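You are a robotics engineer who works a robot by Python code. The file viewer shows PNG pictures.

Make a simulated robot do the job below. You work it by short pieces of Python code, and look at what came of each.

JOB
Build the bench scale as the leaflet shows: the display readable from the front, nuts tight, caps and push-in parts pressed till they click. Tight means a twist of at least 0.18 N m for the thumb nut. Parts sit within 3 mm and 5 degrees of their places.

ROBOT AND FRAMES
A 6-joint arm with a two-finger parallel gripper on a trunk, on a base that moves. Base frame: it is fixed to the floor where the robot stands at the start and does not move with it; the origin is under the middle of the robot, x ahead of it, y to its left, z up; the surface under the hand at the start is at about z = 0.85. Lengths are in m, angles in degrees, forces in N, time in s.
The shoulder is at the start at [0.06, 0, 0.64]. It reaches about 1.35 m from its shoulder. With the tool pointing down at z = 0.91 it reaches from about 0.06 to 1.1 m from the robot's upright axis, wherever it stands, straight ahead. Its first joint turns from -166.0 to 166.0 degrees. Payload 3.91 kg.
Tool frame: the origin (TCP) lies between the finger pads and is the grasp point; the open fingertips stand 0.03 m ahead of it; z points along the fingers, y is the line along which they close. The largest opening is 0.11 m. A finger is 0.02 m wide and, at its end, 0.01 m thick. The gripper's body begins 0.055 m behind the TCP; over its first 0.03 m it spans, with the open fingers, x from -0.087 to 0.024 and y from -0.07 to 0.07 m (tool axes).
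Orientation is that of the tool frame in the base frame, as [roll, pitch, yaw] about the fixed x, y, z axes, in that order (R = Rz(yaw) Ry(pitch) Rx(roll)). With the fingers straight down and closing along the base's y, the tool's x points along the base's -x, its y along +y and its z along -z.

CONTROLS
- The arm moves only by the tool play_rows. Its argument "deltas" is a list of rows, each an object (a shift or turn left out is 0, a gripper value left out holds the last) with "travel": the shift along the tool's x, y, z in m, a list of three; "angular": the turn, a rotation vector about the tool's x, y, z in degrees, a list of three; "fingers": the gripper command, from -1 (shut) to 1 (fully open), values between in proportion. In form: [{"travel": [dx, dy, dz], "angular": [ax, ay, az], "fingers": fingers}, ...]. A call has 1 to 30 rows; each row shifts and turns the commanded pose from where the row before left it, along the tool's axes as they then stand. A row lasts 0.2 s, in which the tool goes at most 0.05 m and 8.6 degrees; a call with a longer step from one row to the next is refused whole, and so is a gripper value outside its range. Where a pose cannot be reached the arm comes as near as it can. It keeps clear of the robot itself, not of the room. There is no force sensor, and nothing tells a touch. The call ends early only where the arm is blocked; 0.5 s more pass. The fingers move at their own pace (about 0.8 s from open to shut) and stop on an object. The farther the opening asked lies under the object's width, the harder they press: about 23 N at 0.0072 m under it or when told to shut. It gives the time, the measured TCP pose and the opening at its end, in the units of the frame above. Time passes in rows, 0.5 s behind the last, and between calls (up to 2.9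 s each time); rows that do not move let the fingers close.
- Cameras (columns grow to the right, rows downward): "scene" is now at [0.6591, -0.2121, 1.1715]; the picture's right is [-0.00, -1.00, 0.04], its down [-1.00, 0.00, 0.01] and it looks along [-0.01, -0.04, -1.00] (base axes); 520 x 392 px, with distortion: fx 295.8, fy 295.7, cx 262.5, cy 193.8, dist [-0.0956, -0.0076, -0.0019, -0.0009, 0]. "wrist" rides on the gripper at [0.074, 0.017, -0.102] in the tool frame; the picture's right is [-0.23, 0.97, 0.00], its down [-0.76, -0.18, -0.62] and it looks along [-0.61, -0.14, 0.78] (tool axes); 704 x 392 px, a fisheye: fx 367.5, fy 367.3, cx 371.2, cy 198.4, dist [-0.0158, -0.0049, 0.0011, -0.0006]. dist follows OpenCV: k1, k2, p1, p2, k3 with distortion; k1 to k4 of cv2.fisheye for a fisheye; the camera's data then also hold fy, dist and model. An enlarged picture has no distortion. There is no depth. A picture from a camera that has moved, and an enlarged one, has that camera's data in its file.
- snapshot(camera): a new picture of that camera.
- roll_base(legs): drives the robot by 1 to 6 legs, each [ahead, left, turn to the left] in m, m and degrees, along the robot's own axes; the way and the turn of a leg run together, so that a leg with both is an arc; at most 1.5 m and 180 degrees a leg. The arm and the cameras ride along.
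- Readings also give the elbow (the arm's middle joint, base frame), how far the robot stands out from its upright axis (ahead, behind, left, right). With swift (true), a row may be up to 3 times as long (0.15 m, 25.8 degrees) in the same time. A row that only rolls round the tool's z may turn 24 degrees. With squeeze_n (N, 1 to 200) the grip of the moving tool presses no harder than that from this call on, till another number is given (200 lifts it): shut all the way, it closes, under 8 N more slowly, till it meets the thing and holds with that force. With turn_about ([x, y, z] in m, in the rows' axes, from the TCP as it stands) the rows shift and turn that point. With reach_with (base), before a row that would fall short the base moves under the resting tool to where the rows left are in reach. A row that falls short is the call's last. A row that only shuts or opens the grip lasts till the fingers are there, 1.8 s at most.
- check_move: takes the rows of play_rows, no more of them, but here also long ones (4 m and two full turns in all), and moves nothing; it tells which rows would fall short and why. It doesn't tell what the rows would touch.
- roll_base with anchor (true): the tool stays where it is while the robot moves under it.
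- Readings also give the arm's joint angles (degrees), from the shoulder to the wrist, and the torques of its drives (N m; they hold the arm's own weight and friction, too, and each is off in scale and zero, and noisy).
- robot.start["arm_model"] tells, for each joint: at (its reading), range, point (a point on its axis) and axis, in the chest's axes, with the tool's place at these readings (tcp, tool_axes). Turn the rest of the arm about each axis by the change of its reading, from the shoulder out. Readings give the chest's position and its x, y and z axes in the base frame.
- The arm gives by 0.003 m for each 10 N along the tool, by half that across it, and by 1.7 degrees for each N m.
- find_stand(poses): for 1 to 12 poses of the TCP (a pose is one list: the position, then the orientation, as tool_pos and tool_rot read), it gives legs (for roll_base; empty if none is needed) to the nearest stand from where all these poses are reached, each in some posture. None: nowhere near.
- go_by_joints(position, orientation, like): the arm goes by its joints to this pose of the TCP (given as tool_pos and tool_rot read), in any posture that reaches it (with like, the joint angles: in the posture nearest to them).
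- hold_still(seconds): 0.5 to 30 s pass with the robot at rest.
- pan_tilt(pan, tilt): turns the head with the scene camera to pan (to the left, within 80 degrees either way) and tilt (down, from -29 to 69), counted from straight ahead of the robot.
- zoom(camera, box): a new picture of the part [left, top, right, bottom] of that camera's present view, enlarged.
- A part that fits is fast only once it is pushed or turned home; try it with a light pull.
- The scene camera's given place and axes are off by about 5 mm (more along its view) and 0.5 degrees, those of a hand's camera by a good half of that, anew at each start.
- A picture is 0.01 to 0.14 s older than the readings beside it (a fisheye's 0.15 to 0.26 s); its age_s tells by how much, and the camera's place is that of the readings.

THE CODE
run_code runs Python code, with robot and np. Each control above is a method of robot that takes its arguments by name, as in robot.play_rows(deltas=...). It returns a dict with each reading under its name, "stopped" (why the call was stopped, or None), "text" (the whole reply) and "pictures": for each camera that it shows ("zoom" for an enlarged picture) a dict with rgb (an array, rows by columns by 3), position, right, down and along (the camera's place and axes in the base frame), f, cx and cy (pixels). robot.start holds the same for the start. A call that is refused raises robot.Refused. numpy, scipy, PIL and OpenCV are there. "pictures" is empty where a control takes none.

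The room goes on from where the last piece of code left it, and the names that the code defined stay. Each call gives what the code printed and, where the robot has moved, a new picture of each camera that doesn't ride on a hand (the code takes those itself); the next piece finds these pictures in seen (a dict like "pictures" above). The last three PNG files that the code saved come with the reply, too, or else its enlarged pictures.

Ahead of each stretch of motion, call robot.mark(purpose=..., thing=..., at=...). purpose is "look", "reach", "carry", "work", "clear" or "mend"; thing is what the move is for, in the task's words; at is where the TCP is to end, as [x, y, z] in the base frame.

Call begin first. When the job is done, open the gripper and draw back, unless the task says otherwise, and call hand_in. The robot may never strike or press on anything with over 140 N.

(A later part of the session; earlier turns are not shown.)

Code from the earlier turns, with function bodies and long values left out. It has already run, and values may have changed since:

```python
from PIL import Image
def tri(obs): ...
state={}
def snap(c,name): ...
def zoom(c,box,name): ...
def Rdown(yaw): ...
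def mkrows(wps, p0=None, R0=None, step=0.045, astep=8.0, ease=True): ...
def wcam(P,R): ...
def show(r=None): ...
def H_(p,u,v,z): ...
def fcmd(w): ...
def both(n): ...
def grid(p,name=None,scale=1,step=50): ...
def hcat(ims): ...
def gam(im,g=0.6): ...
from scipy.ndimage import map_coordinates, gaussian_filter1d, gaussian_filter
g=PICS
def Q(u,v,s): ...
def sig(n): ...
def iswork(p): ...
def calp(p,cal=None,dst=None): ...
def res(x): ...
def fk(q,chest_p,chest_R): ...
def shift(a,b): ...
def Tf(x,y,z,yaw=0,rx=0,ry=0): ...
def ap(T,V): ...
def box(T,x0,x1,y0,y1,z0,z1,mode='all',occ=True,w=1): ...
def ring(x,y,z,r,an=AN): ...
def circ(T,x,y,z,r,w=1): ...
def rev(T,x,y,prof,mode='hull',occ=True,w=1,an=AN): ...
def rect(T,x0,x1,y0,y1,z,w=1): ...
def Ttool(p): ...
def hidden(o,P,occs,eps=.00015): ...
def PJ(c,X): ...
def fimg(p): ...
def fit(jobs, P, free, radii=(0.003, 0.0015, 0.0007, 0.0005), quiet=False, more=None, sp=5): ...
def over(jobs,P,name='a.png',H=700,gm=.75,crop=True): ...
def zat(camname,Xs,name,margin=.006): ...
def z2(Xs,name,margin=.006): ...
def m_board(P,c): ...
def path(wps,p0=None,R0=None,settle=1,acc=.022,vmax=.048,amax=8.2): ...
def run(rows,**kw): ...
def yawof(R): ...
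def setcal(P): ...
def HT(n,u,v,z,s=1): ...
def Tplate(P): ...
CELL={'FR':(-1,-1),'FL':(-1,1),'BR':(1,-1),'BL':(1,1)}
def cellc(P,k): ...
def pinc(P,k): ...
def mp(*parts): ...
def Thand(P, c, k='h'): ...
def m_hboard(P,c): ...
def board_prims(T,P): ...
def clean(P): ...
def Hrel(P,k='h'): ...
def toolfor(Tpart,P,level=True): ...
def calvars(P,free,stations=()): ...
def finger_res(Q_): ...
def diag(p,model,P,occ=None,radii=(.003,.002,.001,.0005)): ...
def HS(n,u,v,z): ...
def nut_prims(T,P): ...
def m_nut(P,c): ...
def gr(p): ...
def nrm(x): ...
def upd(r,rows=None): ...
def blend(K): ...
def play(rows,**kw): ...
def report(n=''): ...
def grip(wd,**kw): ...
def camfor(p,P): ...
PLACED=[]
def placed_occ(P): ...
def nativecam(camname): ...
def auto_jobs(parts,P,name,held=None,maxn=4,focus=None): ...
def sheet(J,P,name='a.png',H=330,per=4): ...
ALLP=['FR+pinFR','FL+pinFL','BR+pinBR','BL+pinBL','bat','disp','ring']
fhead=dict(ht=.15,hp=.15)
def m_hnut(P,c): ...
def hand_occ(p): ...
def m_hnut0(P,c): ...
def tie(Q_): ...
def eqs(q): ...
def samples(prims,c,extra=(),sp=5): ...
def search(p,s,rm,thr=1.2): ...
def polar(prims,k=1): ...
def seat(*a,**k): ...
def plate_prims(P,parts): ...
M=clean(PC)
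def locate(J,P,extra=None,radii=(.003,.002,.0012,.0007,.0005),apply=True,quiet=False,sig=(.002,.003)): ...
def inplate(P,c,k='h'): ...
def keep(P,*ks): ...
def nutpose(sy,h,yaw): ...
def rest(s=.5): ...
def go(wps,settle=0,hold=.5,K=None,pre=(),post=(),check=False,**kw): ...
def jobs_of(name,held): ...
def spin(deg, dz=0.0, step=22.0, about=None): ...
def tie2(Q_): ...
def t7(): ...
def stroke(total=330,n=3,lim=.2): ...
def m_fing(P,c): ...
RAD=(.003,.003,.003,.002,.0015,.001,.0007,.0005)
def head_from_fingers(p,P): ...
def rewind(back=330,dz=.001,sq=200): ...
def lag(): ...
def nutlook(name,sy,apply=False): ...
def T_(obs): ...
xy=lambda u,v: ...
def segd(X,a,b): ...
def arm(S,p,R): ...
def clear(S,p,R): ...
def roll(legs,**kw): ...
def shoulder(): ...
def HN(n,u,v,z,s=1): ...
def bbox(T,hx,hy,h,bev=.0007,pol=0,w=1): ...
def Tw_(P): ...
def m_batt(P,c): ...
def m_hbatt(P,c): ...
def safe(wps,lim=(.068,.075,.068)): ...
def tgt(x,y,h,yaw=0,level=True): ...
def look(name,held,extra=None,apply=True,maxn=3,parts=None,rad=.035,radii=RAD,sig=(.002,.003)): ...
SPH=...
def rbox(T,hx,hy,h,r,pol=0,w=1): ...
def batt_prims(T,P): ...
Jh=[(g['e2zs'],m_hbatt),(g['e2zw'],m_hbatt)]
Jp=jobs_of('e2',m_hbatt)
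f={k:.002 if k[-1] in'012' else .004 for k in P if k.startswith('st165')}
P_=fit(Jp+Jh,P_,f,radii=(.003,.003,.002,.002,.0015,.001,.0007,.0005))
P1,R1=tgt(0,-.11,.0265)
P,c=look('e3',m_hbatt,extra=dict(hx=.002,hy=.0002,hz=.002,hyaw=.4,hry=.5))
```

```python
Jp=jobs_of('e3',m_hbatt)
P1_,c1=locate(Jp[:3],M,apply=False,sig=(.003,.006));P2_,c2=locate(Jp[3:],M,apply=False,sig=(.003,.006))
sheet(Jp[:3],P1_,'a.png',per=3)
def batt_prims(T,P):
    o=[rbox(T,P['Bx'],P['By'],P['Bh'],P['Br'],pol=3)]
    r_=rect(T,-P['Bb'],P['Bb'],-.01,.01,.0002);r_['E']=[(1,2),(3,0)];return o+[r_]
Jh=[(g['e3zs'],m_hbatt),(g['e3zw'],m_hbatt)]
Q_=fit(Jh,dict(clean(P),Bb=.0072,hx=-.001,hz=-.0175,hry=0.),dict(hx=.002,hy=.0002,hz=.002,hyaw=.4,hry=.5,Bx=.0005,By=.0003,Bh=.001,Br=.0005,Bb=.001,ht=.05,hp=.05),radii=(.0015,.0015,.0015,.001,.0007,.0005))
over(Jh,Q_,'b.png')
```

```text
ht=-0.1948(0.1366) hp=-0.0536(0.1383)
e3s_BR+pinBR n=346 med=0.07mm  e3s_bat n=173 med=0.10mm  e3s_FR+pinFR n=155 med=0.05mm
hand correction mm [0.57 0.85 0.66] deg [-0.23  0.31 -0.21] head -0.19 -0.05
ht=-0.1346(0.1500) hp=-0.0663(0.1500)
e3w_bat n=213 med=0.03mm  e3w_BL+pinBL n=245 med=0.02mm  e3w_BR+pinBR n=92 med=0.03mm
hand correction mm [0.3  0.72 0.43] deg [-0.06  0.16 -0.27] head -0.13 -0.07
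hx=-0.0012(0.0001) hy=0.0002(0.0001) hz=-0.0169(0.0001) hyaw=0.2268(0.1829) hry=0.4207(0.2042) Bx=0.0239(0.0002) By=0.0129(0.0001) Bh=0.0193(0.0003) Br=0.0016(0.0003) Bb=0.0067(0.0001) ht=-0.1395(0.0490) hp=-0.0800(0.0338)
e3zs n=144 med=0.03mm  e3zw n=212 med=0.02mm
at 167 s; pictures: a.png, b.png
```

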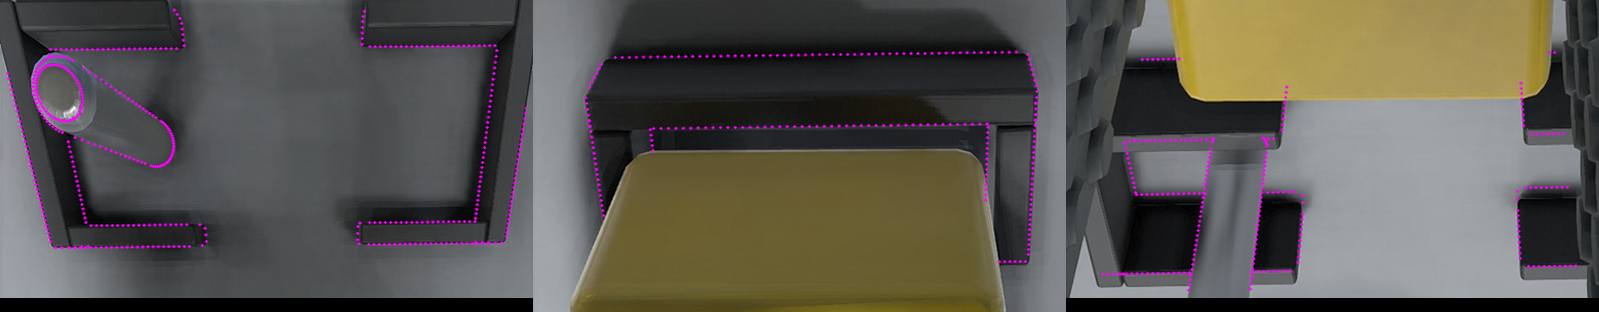

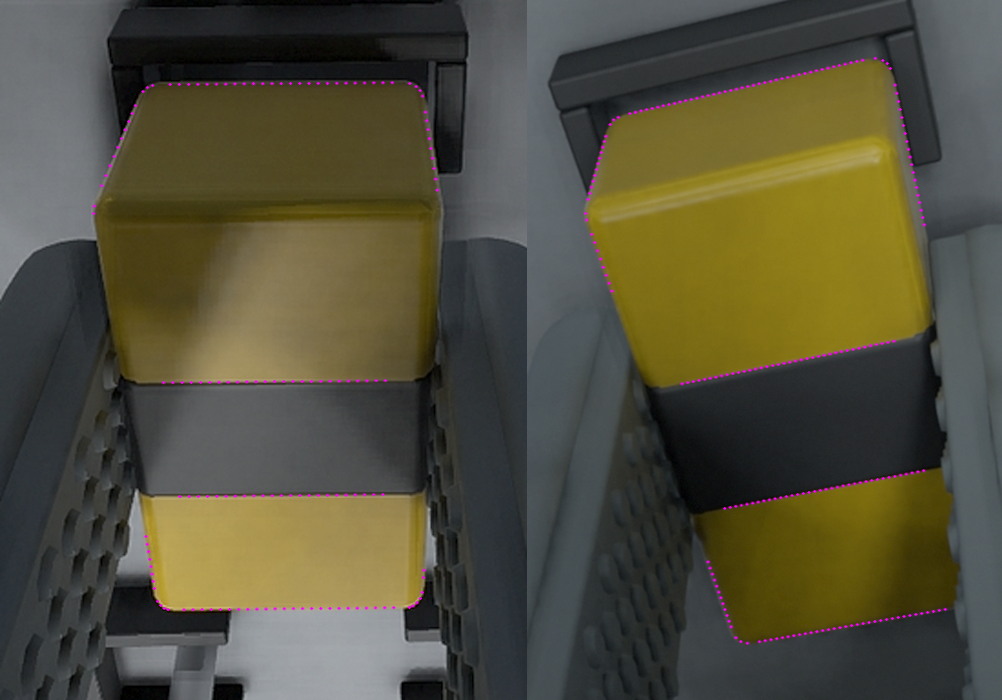

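```python
keep(Q_,'hx','hy','hz','Bh','Br','Bb');M.update(hyaw=.23,hry=0.)
P1,R1=tgt(0,-.11,.0255);P2,_=tgt(0,-.11,.0165)
tq0=np.array(state['tq'])
def force():
    S=shoulder();r=np.hypot(*(state['p']-S)[:2]);E=np.array(state['r']['elbow']);re=r-np.sign((E-S)[:2]@(state['p']-S)[:2])*np.hypot(*(E-S)[:2]);d=np.array(state['tq'])-tq0
    return round((d[1]*r+d[3]*re)/(r*r+re*re),1)
go([dict(p=P1,R=R1,v=.003,r=0),dict(p=P2,v=.004)]);print('force',force())
P,c=look('e4',m_hbatt,apply=False,parts=['bat','BR+pinBR','BL+pinBL','FR+pinFR'],maxn=2,sig=(.003,.003))
```

```text
t 168.9 rows 4 cmd [ 0.7705 -0.2145  0.8933] yaw 3.9 read-cmd mm [0.4 0.2 2.3] deg [-0.11  0.09  0.29] w 0.0252 q [-12.6, 12.0, 0.0, 94.0, -0.1, 74.0, 8.5] tq [1.77, -26.88, -0.14, -19.35, -0.3, -2.09, 0.01]
force 6.1
ht=-0.1565(0.0234) hp=-0.0732(0.0321) hx=-0.0012(0.0001) hy=0.0002(0.0001) hz=-0.0169(0.0001) hyaw=0.2678(0.2321) hry=0.4947(0.2569) hrx=-0.0310(0.2623)
e4s_BR+pinBR n=351 med=0.08mm  e4s_bat n=99 med=0.15mm  e4w_FR+pinFR n=159 med=0.03mm  e4w_bat n=181 med=0.04mm  e4zs n=104 med=0.06mm  e4zw n=158 med=0.04mm
hand correction mm [0.08 0.55 3.24] deg [-0.08  0.06  0.22] head -0.16 -0.07
part in plate [ 0.     -0.1095  0.0197] [-0.11  0.56  0.26]
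at 169 s; pictures: scene, a.png
```

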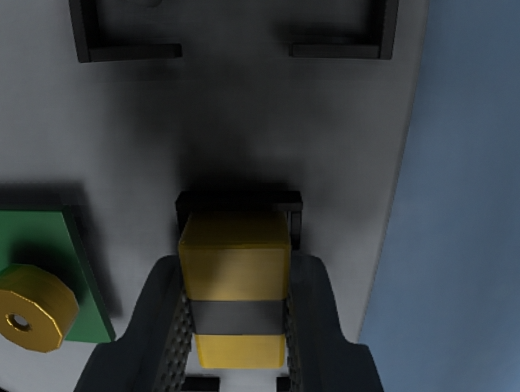

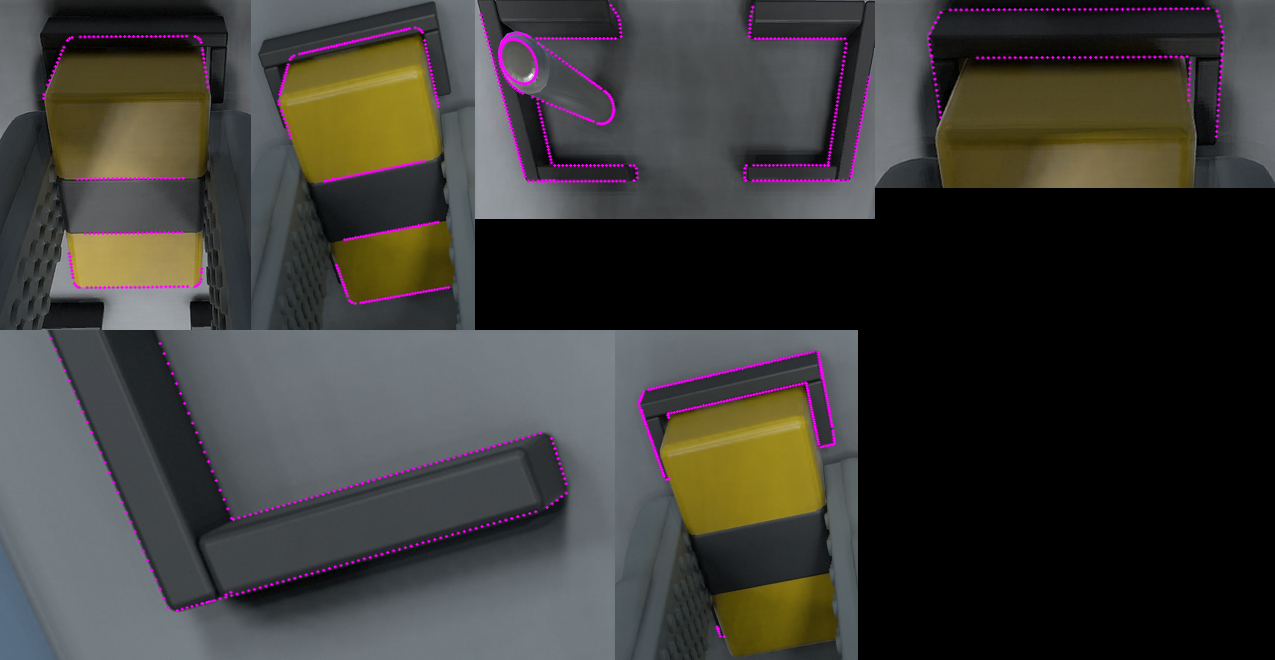

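```python
robot.mark(purpose='work',thing='battery',at=tgt(0,-.11,.0195)[0].tolist())
P2,_=tgt(0,-.11,.0105)
go([dict(p=P2,v=.004)],hold=0);print('force',force())
P3_,_=tgt(0,-.11,.0225)
go([dict(p=P3_,v=.005)]);print('force',force())
def quick(name,held,parts,maxn=2,extra=None):
    return look(name,held,apply=False,parts=parts,maxn=maxn,sig=(.004,.003),extra=extra,radii=(.004,)+RAD)
P,c=quick('e5',m_hbatt,['bat','BR+pinBR','BL+pinBL','FR+pinFR'])
```

```text
t 169.6 rows 2 cmd [ 0.7705 -0.2145  0.8873] yaw 3.9 read-cmd mm [0.3 0.1 8.1] deg [ 0.01 -0.2   0.19] w 0.0252 q [-12.6, 12.0, 0.0, 94.1, -0.1, 73.7, 8.4] tq [0.93, -17.6, -0.13, -11.2, -0.2, -1.66, -0.11]
force 19.9
t 171.0 rows 3 cmd [ 0.7705 -0.2145  0.8993] yaw 3.9 read-cmd mm [ 0.4  0.1 -3.8] deg [ 0.01 -0.1   0.29] w 0.0252 q [-12.6, 11.8, 0.0, 94.1, 0.0, 73.9, 8.4] tq [1.96, -36.76, 0.14, -24.59, -0.62, -1.28, 0.0]
force -6.3
ht=-0.1450(0.0310) hp=-0.0819(0.0221) hx=-0.0012(0.0001) hy=0.0002(0.0001) hz=-0.0169(0.0001) hyaw=0.2476(0.2334) hry=0.5339(0.2555) hrx=-0.0404(0.2638)
e5s_BR+pinBR n=320 med=0.08mm  e5s_bat n=167 med=0.08mm  e5w_bat n=218 med=0.03mm  e5w_BL+pinBL n=153 med=0.04mm  e5zs n=104 med=0.05mm  e5zw n=158 med=0.04mm
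hand correction mm [ 0.01  0.47 -2.88] deg [-0.    0.03  0.24] head -0.15 -0.08
part in plate [-0.     -0.1095  0.0196] [-0.04  0.57  0.26]
at 171 s; pictures: scene, a.png
```

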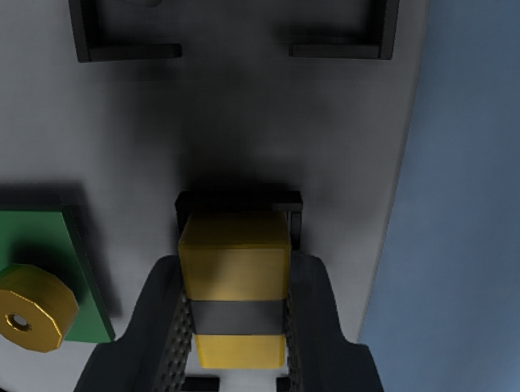

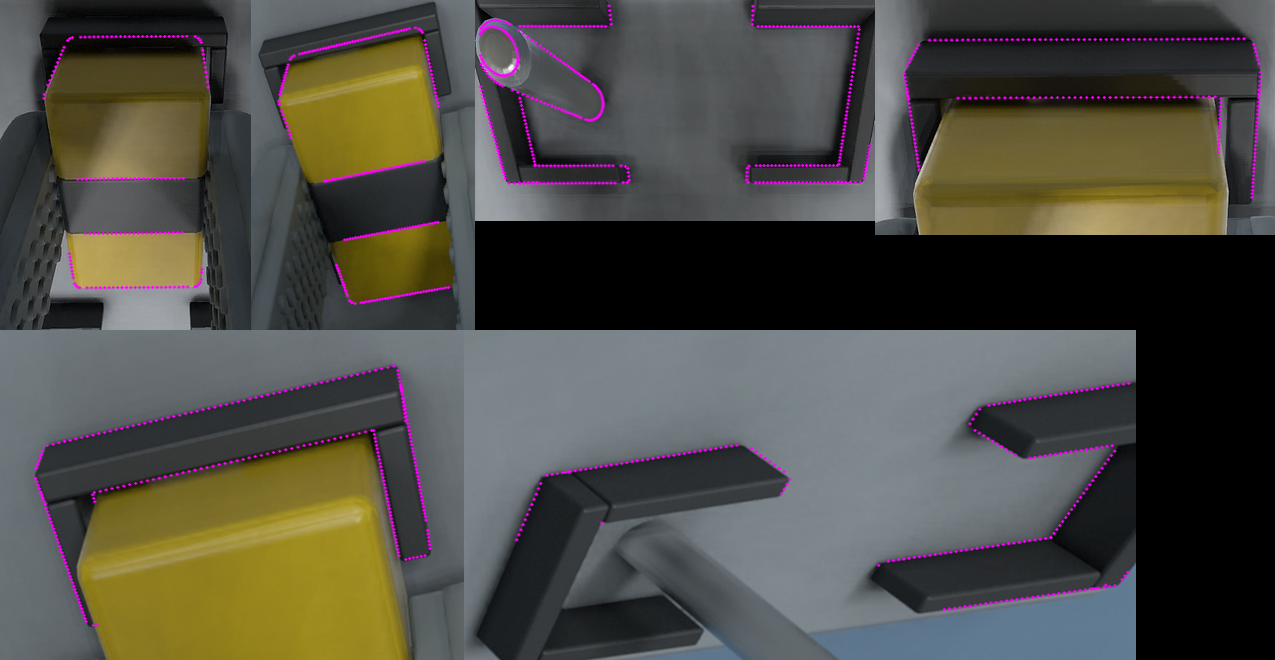

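```python
PLACED.append(lambda P:[box(Tplate(P),-.024,.024,-.123,-.097,0,.0196,'none')])
hC=HN('e0_cC',265,172,.87);sC=HN('e0_cC',251,301,.879);hB=HN('e0_cB',361,186,.87);sB=HN('e0_cB',146,243,.879)
def cellfrom(h,s):
    d=h-s;ps=np.degrees(np.arctan2(d[1],d[0]));return h[:2]-.018*d[:2]/np.linalg.norm(d[:2]),ps,np.linalg.norm(d[:2])
cC=cellfrom(hC,sC);cB=cellfrom(hB,sB);print(cC,cB)
robot.mark(purpose='clear',thing='battery',at=(state['p']+[0,0,.06]).tolist())
grip(.036)
robot.mark(purpose='reach',thing='load cell',at=[*cC[0],.889])
go(safe([dict(p=state['p']+[0,0,.065],v=.035,r=.035),dict(p=[.74,-.5,1.0],R=Rdown(12),f=.044,r=.1),dict(p=[*cC[0],.945],R=Rdown(cC[1]))]),check=True)
a,b=z2([[*cC[0],.865]],'f0z',.045)
Image.fromarray(gam(hcat([grid(a,scale=1.5),b['rgb']]))).save('a.png')
```

```text
(array([ 0.6676, -0.801 ]), np.float64(15.911758486176288), np.float64(0.03549312139074169)) (array([ 0.8235, -0.5049]), np.float64(-61.233291772260095), np.float64(0.037703776742330906))
t 171.8 grip cmd [ 0.7705 -0.2145  0.8993] yaw 3.9 read-cmd mm [ 2.  -0.2  0.5] deg [ 0.01 -0.2  -0.01] w 0.0358 q [-12.6, 11.8, 0.0, 93.9, -0.1, 73.9, 8.8] tq [0.39, -33.52, -0.25, -20.3, -0.06, -0.08, -0.13]
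clearance mm [ 96. 151. 119.]
t 176.8 rows 16 cmd [ 0.6676 -0.801   0.945 ] yaw 15.9 read-cmd mm [ 3.8  2.5 -0.6] deg [0.07 0.12 0.09] w 0.0437 q [36.0, 13.3, 0.0, 87.1, 0.0, 79.3, -51.9] tq [0.84, -35.26, -0.13, -20.33, 0.09, -0.03, -0.09]
at 177 s; pictures: scene, a.png
```

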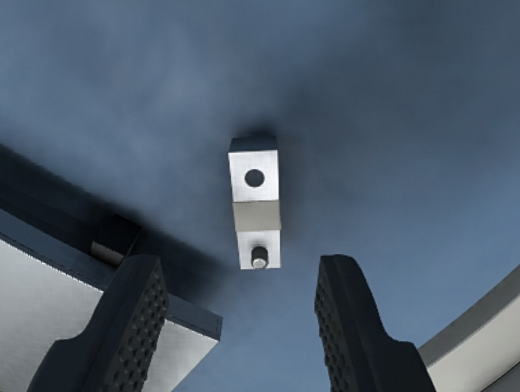

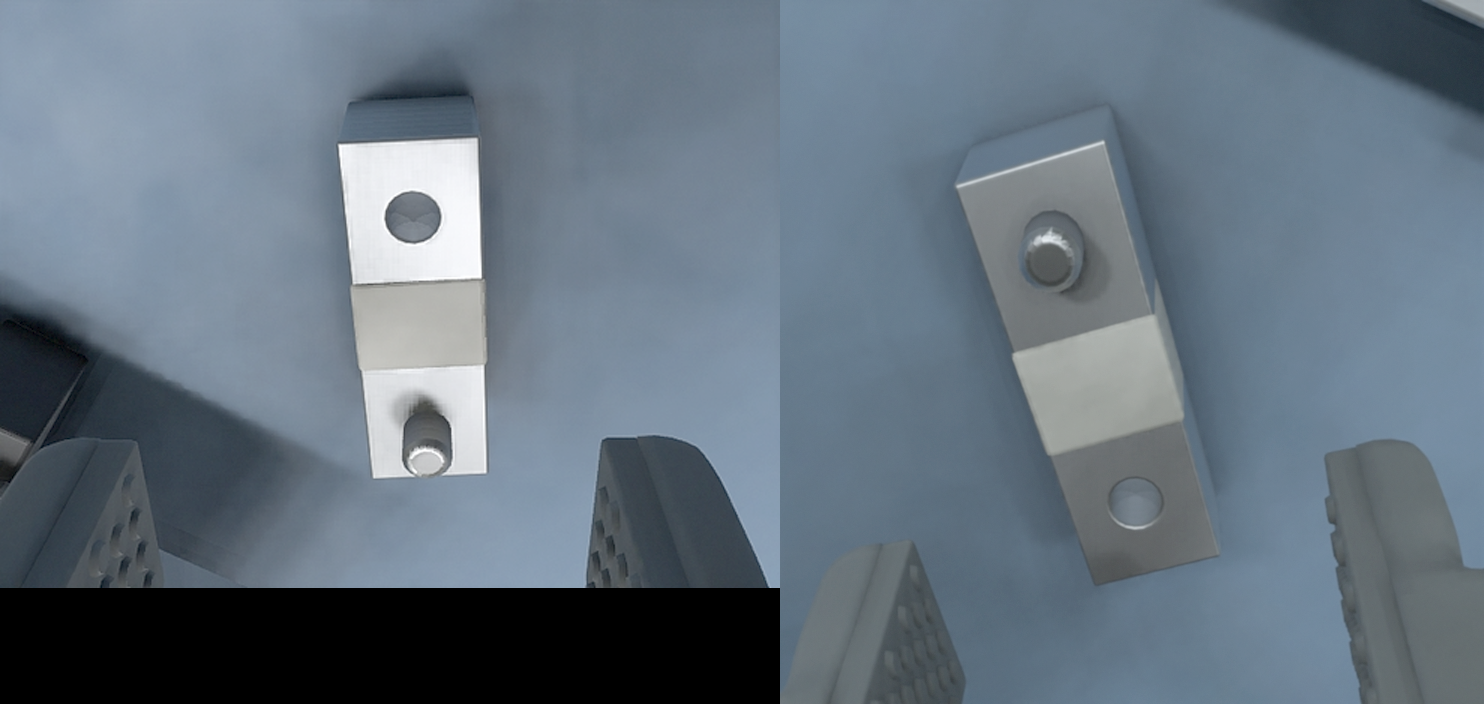

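```python
def cell_prims(T,P):
    L,W,H=P['CL'],P['CW'],P['CH']
    o=[box(T,-L,L,-W,W,-H,0,'none'),box(T,-P['Cb'],P['Cb'],-W-.0003,W+.0003,-H,.0003,'none')]
    o+=[rect(T,P['Cb']+.0005,L,-W,W,0),rect(T,-L,-P['Cb']-.0005,-W,W,0)];o[-2]['E']=[(0,1),(1,2),(2,3)];o[-1]['E']=[(0,1),(2,3),(3,0)]
    r_=rect(T,-P['Cb'],P['Cb'],-W+.001,W-.001,.0003,.7);r_['E']=[(1,2),(3,0)]
    o+=[r_,circ(T,P['Ch'],0,0,P['Cr'],1.5),rev(T,-P['Cs'],0,[(P['Csr'],0),(P['Csr'],P['Csh']-.0012),(P['Csr']-.0012,P['Csh'])],w=.7)]
    return o
def m_cell(P,c): return cell_prims(Tw_(P),P)
def m_hcell(P,c): return cell_prims(Thand(P,c),P)
cam_=lambda p,P=None:camfor(p,P or M)
h_,e=tri([(cam_(a),Q(413,216,1.5)),(cam_(b),Q(1136-780,502,1))]);s_,e2=tri([(cam_(a),Q(427,462,1.5)),(cam_(b),Q(1048-780,262,1))]);print(h_,s_,e,e2)
cC=cellfrom(h_,s_);print(cC)
M.update(CL=.03,CW=.01,CH=.02,Cb=.008,Ch=.018,Cr=.004,Cs=.02,Csr=.004,Csh=.009)
Pc=dict(M,x=cC[0][0],y=cC[0][1],z=h_[2],yaw=cC[1]);Jc=[(a,m_cell),(b,m_cell)]
Pc=clean(fit(Jc,Pc,dict(x=.002,y=.002,z=.002,yaw=3,CL=.001,CW=.0005,Cb=.001,Ch=.001,Cr=.0005,Cs=.002,Csr=.0005,Csh=.002,ht=.05,hp=.15),radii=(.0015,.0015,.001,.0007,.0005)))
over(Jc,Pc)
```

```text
[ 0.6825 -0.8     0.8703] [ 0.6465 -0.8123  0.8787] [array([0.1, 0. ]), array([ 0.1, -0. ])] [array([0.5, 0.1]), array([ 1. , -0.1])]
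(array([ 0.6655, -0.8058]), np.float64(18.836265765078878), np.float64(0.03807134467802129))
x=0.6653(0.0001) y=-0.8058(0.0001) z=0.8708(0.0002) yaw=18.6254(0.1110) CL=0.0297(0.0001) CW=0.0096(0.0000) Cb=0.0077(0.0001) Ch=0.0182(0.0001) Cr=0.0041(0.0001) Cs=0.0199(0.0002) Csr=0.0039(0.0001) Csh=0.0082(0.0006) ht=-0.1409(0.0493) hp=-0.0467(0.0213)
f0zs n=235 med=0.04mm  f0zw n=336 med=0.05mm
at 177 s; pictures: a.png
```

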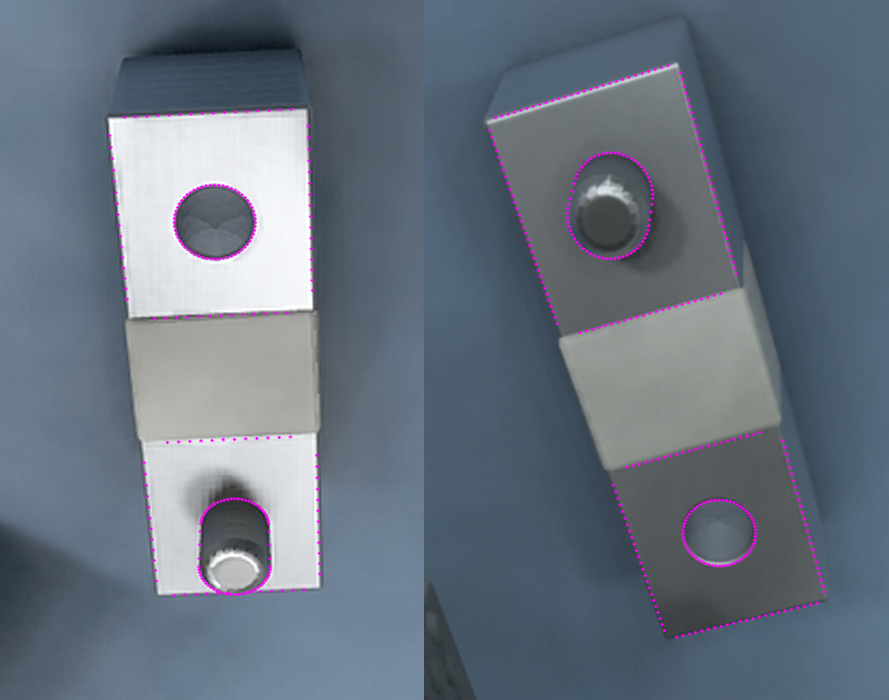

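```python
for k in('CL','CW','Cb','Cr','Csr','Csh'): M[k]=Pc[k]
def pick(G,R,f,up=.03,lim=(.068,.075,.068)):
    go(safe([dict(p=G-R[:,2]*up,R=R,f=f,r=.02),dict(p=G,v=.018)],lim),hold=0,K=0);grip(-1)
pick(np.array([Pc['x'],Pc['y'],Pc['z']+.0185]),Rdown(Pc['yaw']),.04)
assert .017<state['w']<.022
M.update(hx=0.,hy=0.,hz=-.0185,hyaw=0.,hrx=0.,hry=0.)
def celltgt(k,h,level=True): return tgt(*cellc(M,k),h,-90*CELL[k][1],level)
P1,R1=celltgt('BR',.055)
robot.mark(purpose='carry',thing='load cell',at=celltgt('BR',.02)[0].tolist())
go(safe([dict(p=state['p']+[0,0,.085],v=.035,r=.04),dict(p=P1+[0,0,.04],R=R1,r=.035),dict(p=P1,v=.02)]),check=True)
M.update(ht=0.,hp=.03)
P,c=look('f1',m_hcell,apply=False,rad=.042,radii=(.005,.005)+RAD,sig=(.004,.004))
```

```text
clearance mm [ 73. 148. 116.]
t 178.0 rows 4 cmd [ 0.6653 -0.8058  0.8893] yaw 18.6 read-cmd mm [ 1.7 -0.4 -2.3] deg [ 0.29 -0.22  0.08] w 0.0404 q [36.8, 14.2, 0.0, 91.9, 0.3, 73.6, -55.5] tq [0.91, -36.3, 0.01, -20.21, 0.05, -0.19, -0.16]
t 178.8 grip cmd [ 0.6653 -0.8058  0.8893] yaw 18.6 read-cmd mm [ 2.1 -0.4 -2.8] deg [ 0.25 -0.13  0.07] w 0.0189 q [36.7, 14.3, 0.0, 91.9, 0.3, 73.7, -55.5] tq [0.37, -35.18, 0.1, -19.98, -0.01, -0.22, -0.02]
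clearance mm [ 83. 137. 104.]
t 184.0 rows 18 cmd [ 0.8442 -0.209   0.9334] yaw 94.1 read-cmd mm [-1.5  1.7 -0.1] deg [-0.17 -0.41  0.06] w 0.0189 q [-11.8, 18.2, 0.0, 81.4, -0.2, 79.8, -82.3] tq [1.08, -40.41, -0.13, -21.08, 0.0, -0.13, -0.11]
ht=-0.0828(0.0293) hp=0.0158(0.0215) hx=0.0011(0.0001) hy=0.0001(0.0001) hz=-0.0169(0.0001) hyaw=-0.0907(0.1399) hry=0.0983(0.2071) hrx=-0.0042(0.2849)
f1s_BR+pinBR n=156 med=0.12mm  f1s_bat n=120 med=0.27mm  f1w_FR+pinFR n=432 med=0.05mm  f1w_ring n=214 med=0.05mm  f1w_BR+pinBR n=254 med=0.02mm  f1zs n=220 med=0.08mm  f1zw n=249 med=0.05mm
hand correction mm [-0.34  0.52  0.98] deg [-0.09 -0.24 -0.06] head -0.08 0.02
part in plate [ 0.0743 -0.1078  0.0575] [-0.36  0.27 89.86]
at 184 s; pictures: scene, a.png
```

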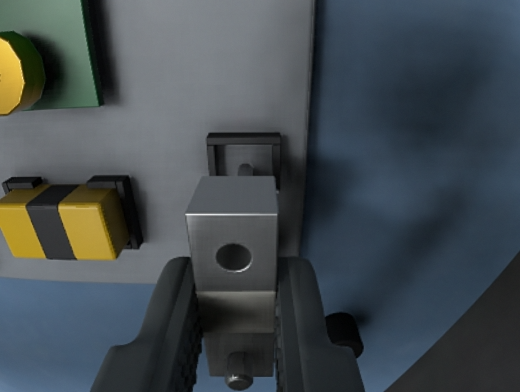

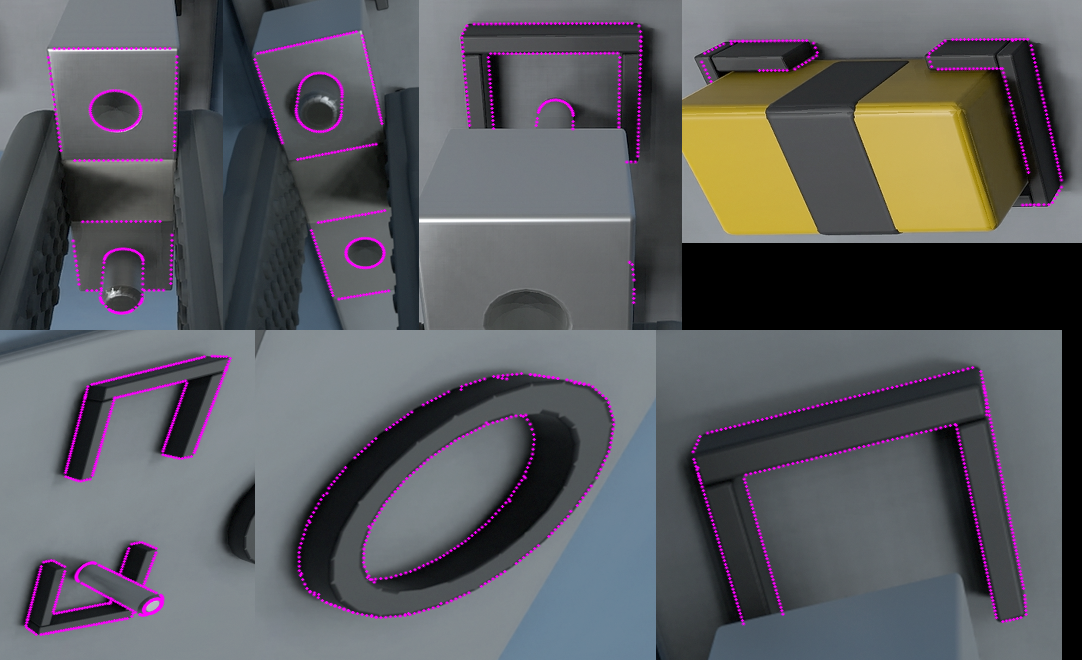

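```python
def adopt(P,c,*ks):
    state['p'],state['R']=c['tp'].copy(),c['tR'].copy();keep(P,*ks)
adopt(P,c,'hx','hy','hz','hyaw')
P1,R1=celltgt('BR',.052);P2,_=celltgt('BR',.0295)
go([dict(p=P1,R=R1,v=.006,r=.001),dict(p=P2,v=.008)],K=0)
P,c=look('f2',m_hcell,apply=False,rad=.042,parts=['BR+pinBR','FR+pinFR','BL+pinBL','ring','FL+pinFL'])
```

```text
t 185.8 rows 4 cmd [ 0.8443 -0.2102  0.9063] yaw 94.2 read-cmd mm [-1.  -0.4 -1.5] deg [-0.01  0.1  -0.04] w 0.0189 q [-11.6, 18.7, 0.0, 83.7, 0.0, 77.5, -82.5] tq [1.98, -39.8, 0.17, -20.56, -0.4, 0.04, -0.07]
ht=0.0537(0.0489) hp=-0.0039(0.0221) hx=0.0013(0.0001) hy=0.0001(0.0001) hz=-0.0173(0.0001) hyaw=-0.0060(0.1459) hry=0.2948(0.2087) hrx=-0.0002(0.2858)
f2s_BR+pinBR n=209 med=0.02mm  f2w_FR+pinFR n=435 med=0.05mm  f2w_BR+pinBR n=245 med=0.02mm  f2zs n=219 med=0.06mm  f2zw n=248 med=0.08mm
hand correction mm [-0.56 -0.81 -1.44] deg [-0.06  0.19 -0.14] head 0.05 -0.0
part in plate [ 0.0743 -0.1107  0.0277] [ 0.19  0.34 89.94]
at 186 s; pictures: scene, a.png
```

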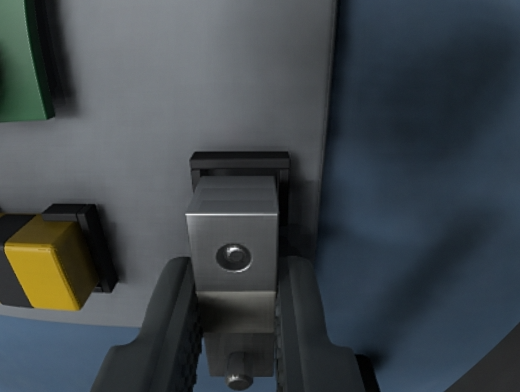

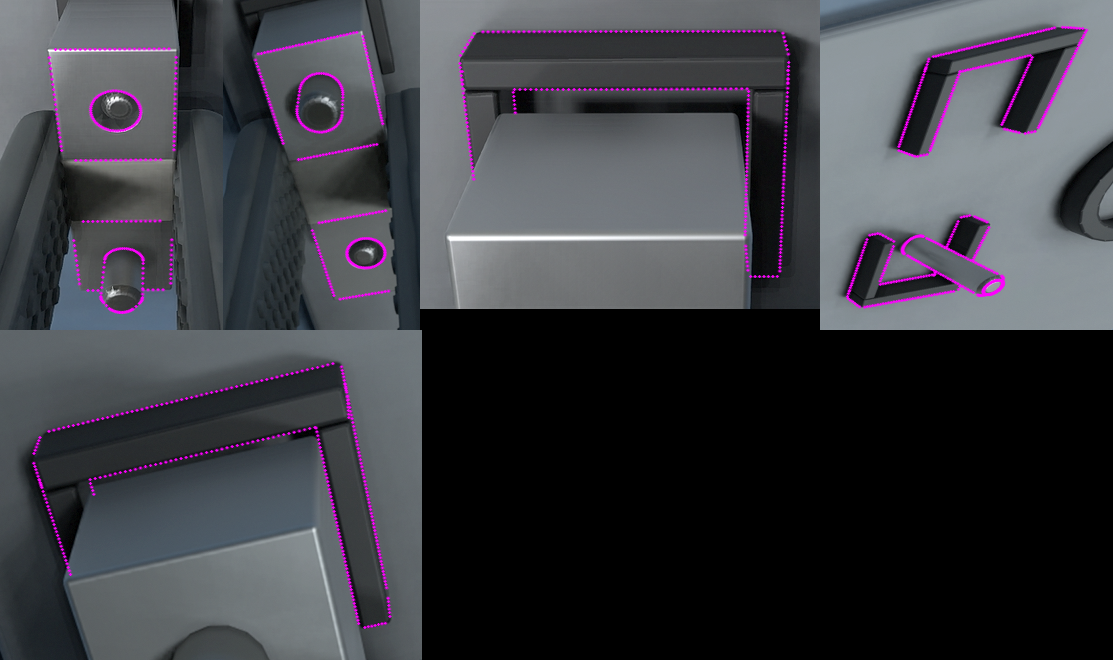

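```python
adopt(P,c,'hx','hy','hz','hyaw')
P1,R1=celltgt('BR',.0277);P2,_=celltgt('BR',.017)
tq0=np.array([.8,-40.2,0,-20.6,0,0,0])
go([dict(p=P1,R=R1,v=.001,r=0),dict(p=P2,v=.004)],K=0);print('force',force())
P,c=quick('f3',m_hcell,['BR+pinBR','FR+pinFR','BL+pinBL','ring','FL+pinFL'])
```

```text
t 187.6 rows 4 cmd [ 0.8444 -0.2103  0.8942] yaw 94.2 read-cmd mm [0.6 0.6 3.7] deg [0.1  0.01 0.25] w 0.0189 q [-11.6, 18.9, 0.0, 84.3, 0.2, 76.6, -82.6] tq [0.73, -35.04, -0.07, -18.82, 0.28, -0.95, -0.13]
force 5.5
ht=0.0598(0.0512) hp=0.0052(0.0245) hx=0.0013(0.0001) hy=0.0001(0.0001) hz=-0.0173(0.0001) hyaw=0.0267(0.1369) hry=0.0953(0.2083) hrx=0.0162(0.2834)
f3s_BR+pinBR n=189 med=0.06mm  f3w_FR+pinFR n=468 med=0.05mm  f3w_BR+pinBR n=266 med=0.06mm  f3zs n=228 med=0.06mm  f3zw n=281 med=0.08mm
hand correction mm [0.53 0.23 2.61] deg [0.07 0.   0.04] head 0.06 0.01
part in plate [ 0.0755 -0.1098  0.0197] [ 0.01  0.02 90.07]
at 188 s; pictures: scene, a.png
```

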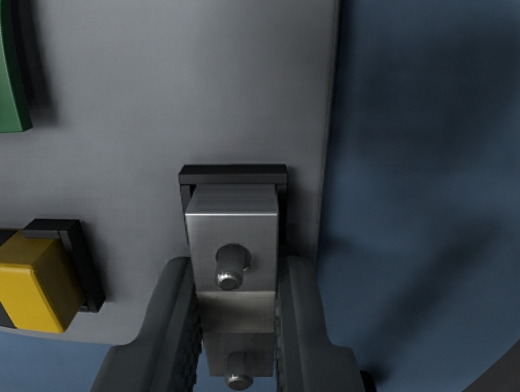

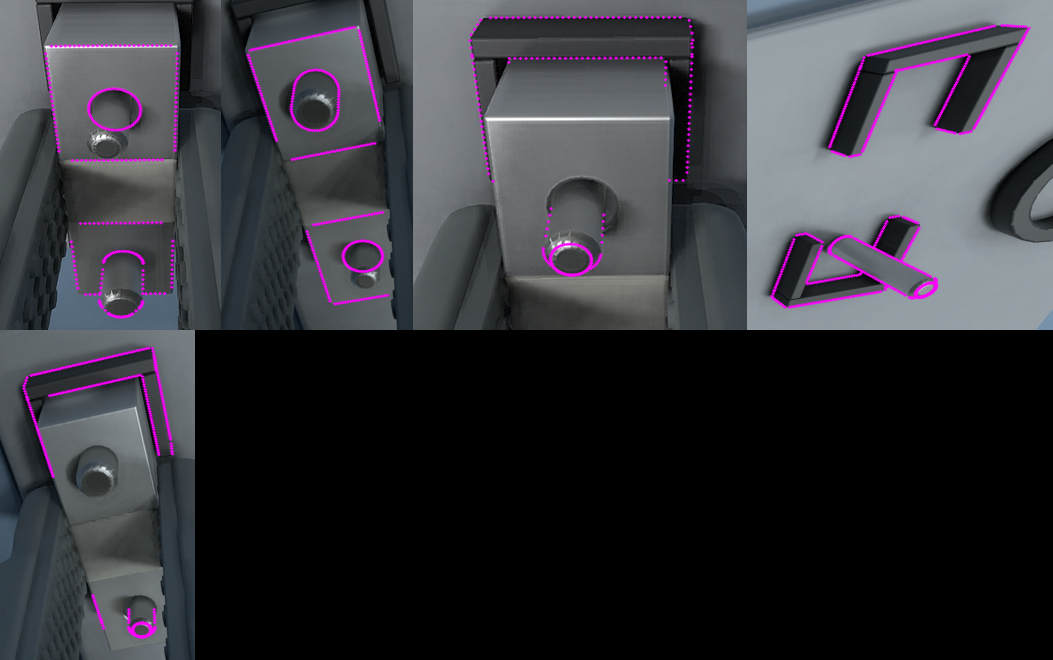

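```python
robot.mark(purpose='work',thing='load cell',at=celltgt('BR',.02)[0].tolist())
go([dict(p=celltgt('BR',.012)[0],v=.004)],hold=0);print('force',force())
go([dict(p=celltgt('BR',.0225)[0],v=.005)]);print('force',force())
P,c=quick('f4',m_hcell,['BR+pinBR','FR+pinFR'])
```

```text
t 188.3 rows 2 cmd [ 0.8444 -0.2103  0.8892] yaw 94.2 read-cmd mm [0.6 0.5 8.6] deg [ 0.11 -0.09  0.25] w 0.0189 q [-11.6, 18.9, 0.0, 84.3, 0.2, 76.4, -82.7] tq [1.8, -28.07, 0.14, -13.18, -0.08, -0.72, -0.13]
force 14.9
t 189.8 rows 3 cmd [ 0.8444 -0.2103  0.8997] yaw 94.2 read-cmd mm [0.7 0.2 0.1] deg [ 0.31 -0.18  0.15] w 0.0189 q [-11.6, 18.7, 0.0, 84.3, 0.3, 76.5, -82.8] tq [0.65, -40.72, -0.46, -20.62, 0.01, -0.08, 0.03]
force -0.5
ht=0.0697(0.0471) hp=-0.0191(0.0227) hx=0.0013(0.0001) hy=0.0001(0.0001) hz=-0.0173(0.0001) hyaw=0.0020(0.1298) hry=0.1750(0.1963) hrx=0.0137(0.2828)
f4s_BR+pinBR n=239 med=0.06mm  f4w_FR+pinFR n=456 med=0.05mm  f4w_BR+pinBR n=241 med=0.04mm  f4zs n=228 med=0.04mm  f4zw n=281 med=0.07mm
hand correction mm [ 0.53 -0.6  -0.65] deg [ 0.22 -0.12  0.04] head 0.07 -0.02
part in plate [ 0.0755 -0.1105  0.0219] [-0.12 -0.03 90.05]
at 190 s; pictures: scene, a.png
```

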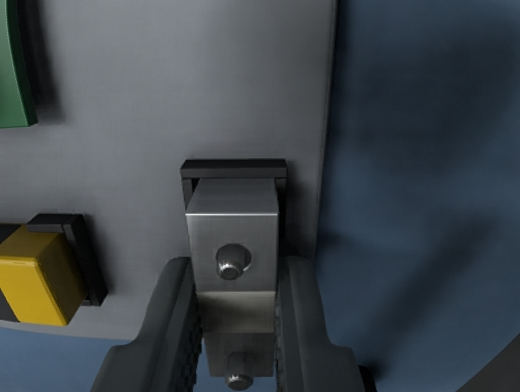

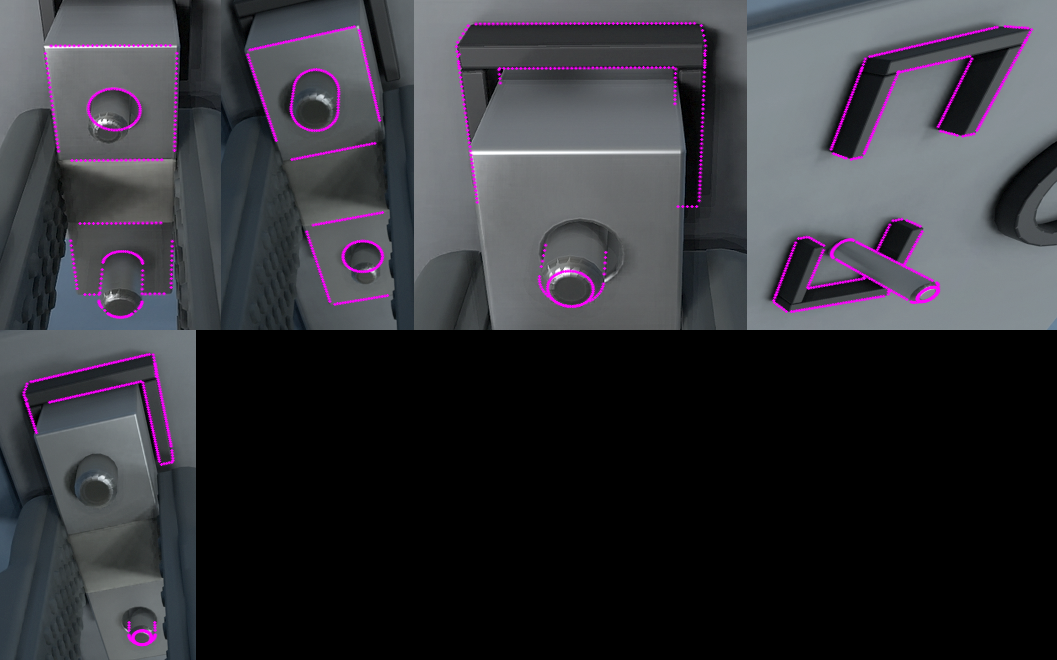

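```python
CELLPOSE={}
def cell_occ(k):
    return lambda P:cell_prims(Tplate(P)@Tf(*cellc(P,k),.02,-90*CELL[k][1]),P)
robot.mark(purpose='carry',thing='load cell',at=celltgt('BR',.02)[0].tolist())
go([dict(p=celltgt('BR',.019)[0],v=.004)],hold=0)
robot.mark(purpose='clear',thing='load cell',at=(state['p']+[0,0,.06]).tolist())
grip(.032);PLACED.append(cell_occ('BR'))
robot.mark(purpose='reach',thing='load cell',at=[*cB[0],.889])
go(safe([dict(p=state['p']+[0,0,.065],v=.03,r=.03),dict(p=[*cB[0],.97],R=Rdown(cB[1]+180),f=.042,r=.025),dict(p=[*cB[0],.94],v=.02)]),check=True)
def findcell(name,xy0,ps):
    a,b=z2([[*xy0,.865]],name+'z',.045);Jc=[(a,m_cell),(b,m_cell)]
    best=None
    # coarse start: scan small shifts for the strongest outline
    Pc=dict(M,x=xy0[0],y=xy0[1],z=.870,yaw=ps);Pc=coarse(Jc,Pc,dict(x=(.008,.002),y=(.008,.002),yaw=(4,2)))
    Pc=clean(fit(Jc,Pc,dict(x=.003,y=.003,z=.002,yaw=4,ht=.08,hp=.15),radii=(.002,.002,.0015,.001,.0007,.0005)))
    over(Jc,Pc,H=500);return Pc
import itertools
def coarse(J,P,rng,blur=.0008):
    S=[]
    for j in J:
        c=camfor(j[0],P);s=samples(j[1](P,c),c,j[2](P,c) if len(j)>2 else(),8)
        if s is None: continue
        sg=blur/np.median(s['mpp']);ims=fimg(j[0])
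        gx=[gaussian_filter(im,sg,order=(0,1)) for im in ims];gy=[gaussian_filter(im,sg,order=(1,0)) for im in ims];S.append((j,c,s,gx,gy,sg))
    best=(-1,None)
    for ds in itertools.product(*[np.arange(-a,a+1e-9,b) for a,b in rng.values()]):
        Q_=dict(P)
        for k,d in zip(rng,ds): Q_[k]=P[k]+d
        sc=0
        for j,c,s,gx,gy,sg in S:
            c=camfor(j[0],Q_) if any(k.startswith('st') for k in rng) else c
            V=np.vstack([q['V'] for q in j[1](Q_,c)]);U=PJ(c,V[s['I']]+(V[s['J']]-V[s['I']])*s['t'][:,None]);co=[U[:,1],U[:,0]]
            G=sum((map_coordinates(a,co,order=1)*s['n'][:,0]+map_coordinates(b,co,order=1)*s['n'][:,1])**2 for a,b in zip(gx,gy))
            sc+=(np.sqrt(np.sqrt(G)*sg)*s['w']).sum()/s['w'].sum()
        if sc>best[0]: best=(sc,Q_)
    return best[1]
Pc=findcell('g0',cB[0],cB[1])
```

```text
t 190.4 rows 1 cmd [ 0.8444 -0.2103  0.8962] yaw 94.2 read-cmd mm [ 1.4 -0.4  0.1] deg [ 0.31 -0.18  0.15] w 0.0189 q [-11.5, 18.7, 0.0, 84.5, 0.3, 76.3, -82.8] tq [0.4, -39.32, 0.07, -19.24, 0.02, -0.09, 0.01]
t 191.1 grip cmd [ 0.8444 -0.2103  0.8962] yaw 94.2 read-cmd mm [ 1.9 -0.2  0.5] deg [ 0.01 -0.1   0.15] w 0.0317 q [-11.6, 18.8, 0.0, 84.5, 0.1, 76.3, -82.7] tq [0.89, -40.62, 0.05, -20.28, 0.1, -0.12, -0.12]
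clearance mm [ 96. 135. 102.]
t 194.8 rows 11 cmd [ 0.8235 -0.5049  0.94  ] yaw 118.8 read-cmd mm [ 3.6 -0.3 -2.1] deg [0.17 0.1  0.43] w 0.042 q [10.5, 16.1, 0.0, 83.8, 0.2, 80.0, -129.6] tq [1.09, -38.27, 0.01, -19.92, 0.07, -0.02, -0.16]
x=0.8212(0.0001) y=-0.5069(0.0001) z=0.8700(0.0003) yaw=-61.3819(0.1077) ht=0.0753(0.0565) hp=0.0680(0.0236)
g0zs n=234 med=0.05mm  g0zw n=336 med=0.07mm
at 195 s; pictures: scene, a.png
```

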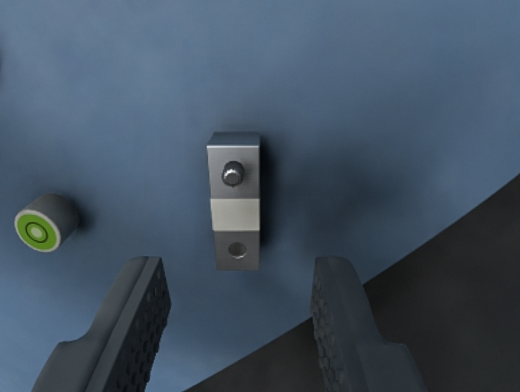

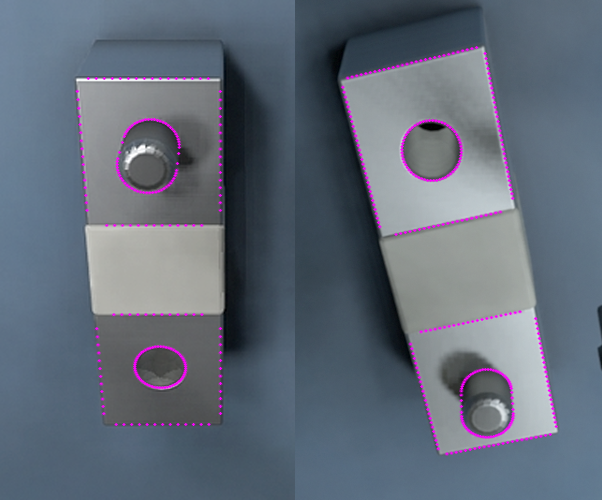

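```python
pick(np.array([Pc['x'],Pc['y'],Pc['z']+.019]),Rdown(Pc['yaw']+180),.04)
assert .017<state['w']<.022
M.update(hx=0.,hy=0.,hz=-.018,hyaw=180.,hrx=0.,hry=0.)
P1,R1=celltgt('BL',.054);print(yawof(R1))
robot.mark(purpose='carry',thing='load cell',at=celltgt('BL',.02)[0].tolist())
go(safe([dict(p=state['p']+[0,0,.085],v=.035,r=.04),dict(p=P1+[0,0,.04],R=R1,r=.03),dict(p=P1,v=.015)]),check=True)
P,c=look('g1',m_hcell,apply=False,rad=.042,radii=(.005,.005)+RAD,sig=(.004,.004),parts=['BL+pinBL','FR+pinFR','FL+pinFL','ring','disp'])
```

```text
clearance mm [ 79. 132. 101.]
t 196.2 rows 3 cmd [ 0.8212 -0.5069  0.889 ] yaw 118.6 read-cmd mm [2.2 0.4 0.6] deg [0.31 0.06 0.08] w 0.0402 q [10.6, 16.6, 0.0, 88.4, 0.2, 75.0, -129.3] tq [0.24, -37.73, -0.31, -20.16, 0.05, 0.16, -0.07]
t 196.7 grip cmd [ 0.8212 -0.5069  0.889 ] yaw 118.6 read-cmd mm [2.  0.3 0.4] deg [ 0.35  0.19 -0.02] w 0.0191 q [10.6, 16.6, 0.0, 88.4, 0.3, 75.0, -129.3] tq [0.69, -37.68, -0.37, -19.58, -0.04, 0.12, -0.05]
94.14494004777127
clearance mm [ 87. 132.  99.]
t 201.4 rows 16 cmd [ 0.8312 -0.0295  0.9319] yaw 94.1 read-cmd mm [ 0.7 -0.5  1. ] deg [0.09 0.11 0.36] w 0.0191 q [-24.2, 22.8, 0.0, 74.6, 0.0, 82.3, -70.2] tq [1.06, -44.64, -0.1, -20.71, 0.05, -0.11, -0.11]
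ht=-0.0900(0.0381) hp=0.0038(0.0231) hx=-0.0009(0.0001) hy=0.0001(0.0001) hz=-0.0190(0.0001) hyaw=180.1003(0.1474) hry=-0.3498(0.1980) hrx=0.0087(0.2850)
g1s_BL+pinBL n=129 med=0.07mm  g1w_disp n=232 med=0.03mm  g1w_FL+pinFL n=420 med=0.06mm  g1w_BL+pinBL n=250 med=0.03mm  g1zs n=219 med=0.11mm  g1zw n=255 med=0.06mm
hand correction mm [ 0.52 -0.09  1.55] deg [-0.06  0.01  0.01] head -0.09 0.0
part in plate [0.0756 0.0688 0.0548] [ -0.04  -0.38 -89.78]
at 201 s; pictures: scene, a.png
```

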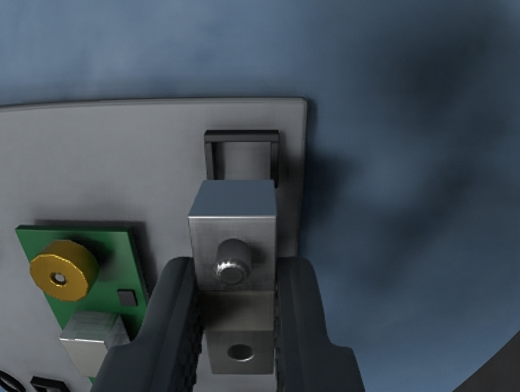

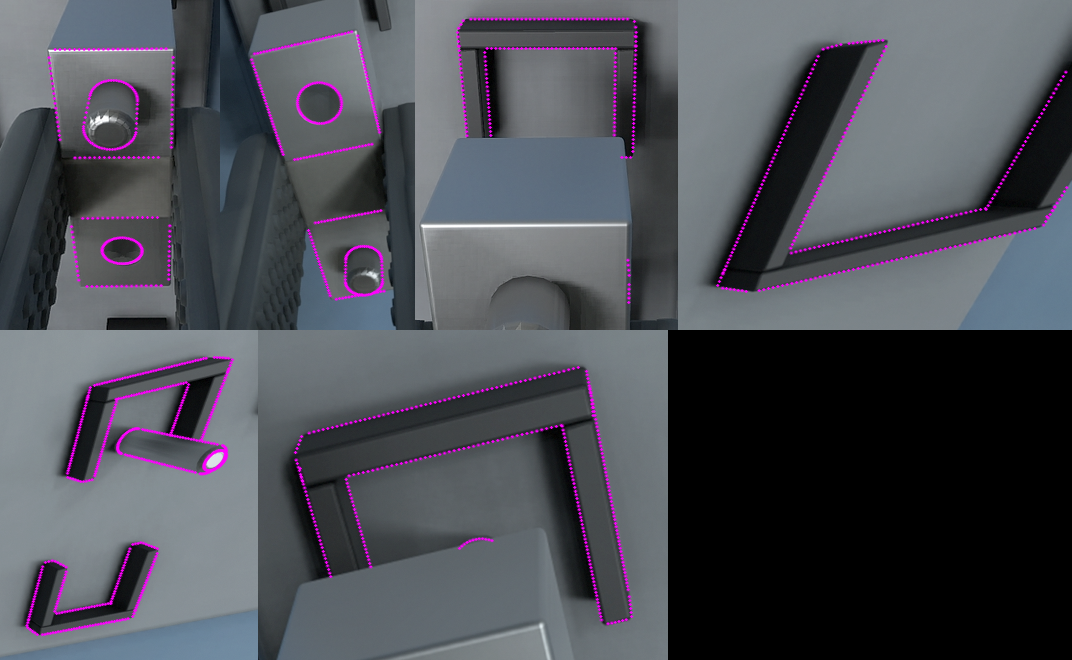

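```python
def seatcell(k,name,P,c,parts):
    adopt(P,c,'hx','hy','hz','hyaw');tqf=np.array(state['tq'])
    P1,R1=celltgt(k,.052,LEVEL);P2,_=celltgt(k,.030,LEVEL)
    go([dict(p=P1,R=R1,v=.006,r=.001),dict(p=P2,v=.008)],K=0)
    P,c=look(name+'a',m_hcell,apply=False,rad=.042,parts=parts)
    e=inplate(P,c)[0];assert abs(e[2]-.03)<.003 and np.abs(e[:2]-cellc(M,k)).max()<.0016
    adopt(P,c,'hx','hy','hz','hyaw');globals()['tq0']=tqf
    P1,R1=celltgt(k,min(e[2],.029),LEVEL);P2,_=celltgt(k,.018,LEVEL)
    go([dict(p=P1,R=R1,v=.002,r=0),dict(p=P2,v=.004)],K=0);print('force',force())
    return quick(name+'b',m_hcell,parts)
LEVEL=True
P,c=seatcell('BL','g2',P,c,['BL+pinBL','FL+pinFL','disp'])
```

```text
t 203.3 rows 4 cmd [ 0.8313 -0.0286  0.9089] yaw 94.0 read-cmd mm [-0.5  0.  -1.2] deg [0.09 0.11 0.26] w 0.019 q [-24.3, 23.0, 0.0, 77.1, 0.0, 79.7, -70.0] tq [0.86, -44.45, -0.51, -20.68, 0.06, -0.11, -0.05]
ht=0.0495(0.0485) hp=-0.0115(0.0245) hx=-0.0007(0.0001) hy=0.0001(0.0001) hz=-0.0194(0.0002) hyaw=180.1094(0.1502) hry=-0.3449(0.2030) hrx=0.0005(0.2857)
g2as_BL+pinBL n=205 med=0.11mm  g2aw_FL+pinFL n=424 med=0.05mm  g2aw_BL+pinBL n=246 med=0.03mm  g2azs n=219 med=0.11mm  g2azw n=254 med=0.08mm
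hand correction mm [-0.65 -0.06 -0.99] deg [-0.02  0.07  0.23] head 0.05 -0.01
part in plate [0.0744 0.0702 0.0286] [ -0.07  -0.36 -89.76]
t 204.7 rows 3 cmd [ 0.8312 -0.0288  0.8973] yaw 94.0 read-cmd mm [ 1.  -0.1  0.2] deg [ 0.31 -0.18 -0.34] w 0.019 q [-24.3, 23.0, 0.0, 78.0, 0.0, 78.4, -69.5] tq [1.08, -41.31, -0.27, -19.11, 0.04, -0.1, -0.09]
force 3.7
ht=-0.0302(0.0543) hp=-0.0047(0.0270) hx=-0.0008(0.0001) hy=0.0001(0.0001) hz=-0.0191(0.0002) hyaw=180.0031(0.1531) hry=-0.3196(0.1959) hrx=0.0162(0.2833)
g2bs_BL+pinBL n=177 med=0.18mm  g2bw_FL+pinFL n=472 med=0.05mm  g2bw_BL+pinBL n=272 med=0.09mm  g2bzs n=230 med=0.11mm  g2bzw n=287 med=0.06mm
hand correction mm [0.2  0.11 1.37] deg [ 0.03 -0.16 -0.22] head -0.03 -0.0
part in plate [0.0753 0.07   0.0196] [  0.18  -0.3  -90.33]
at 205 s; pictures: scene, a.png
```

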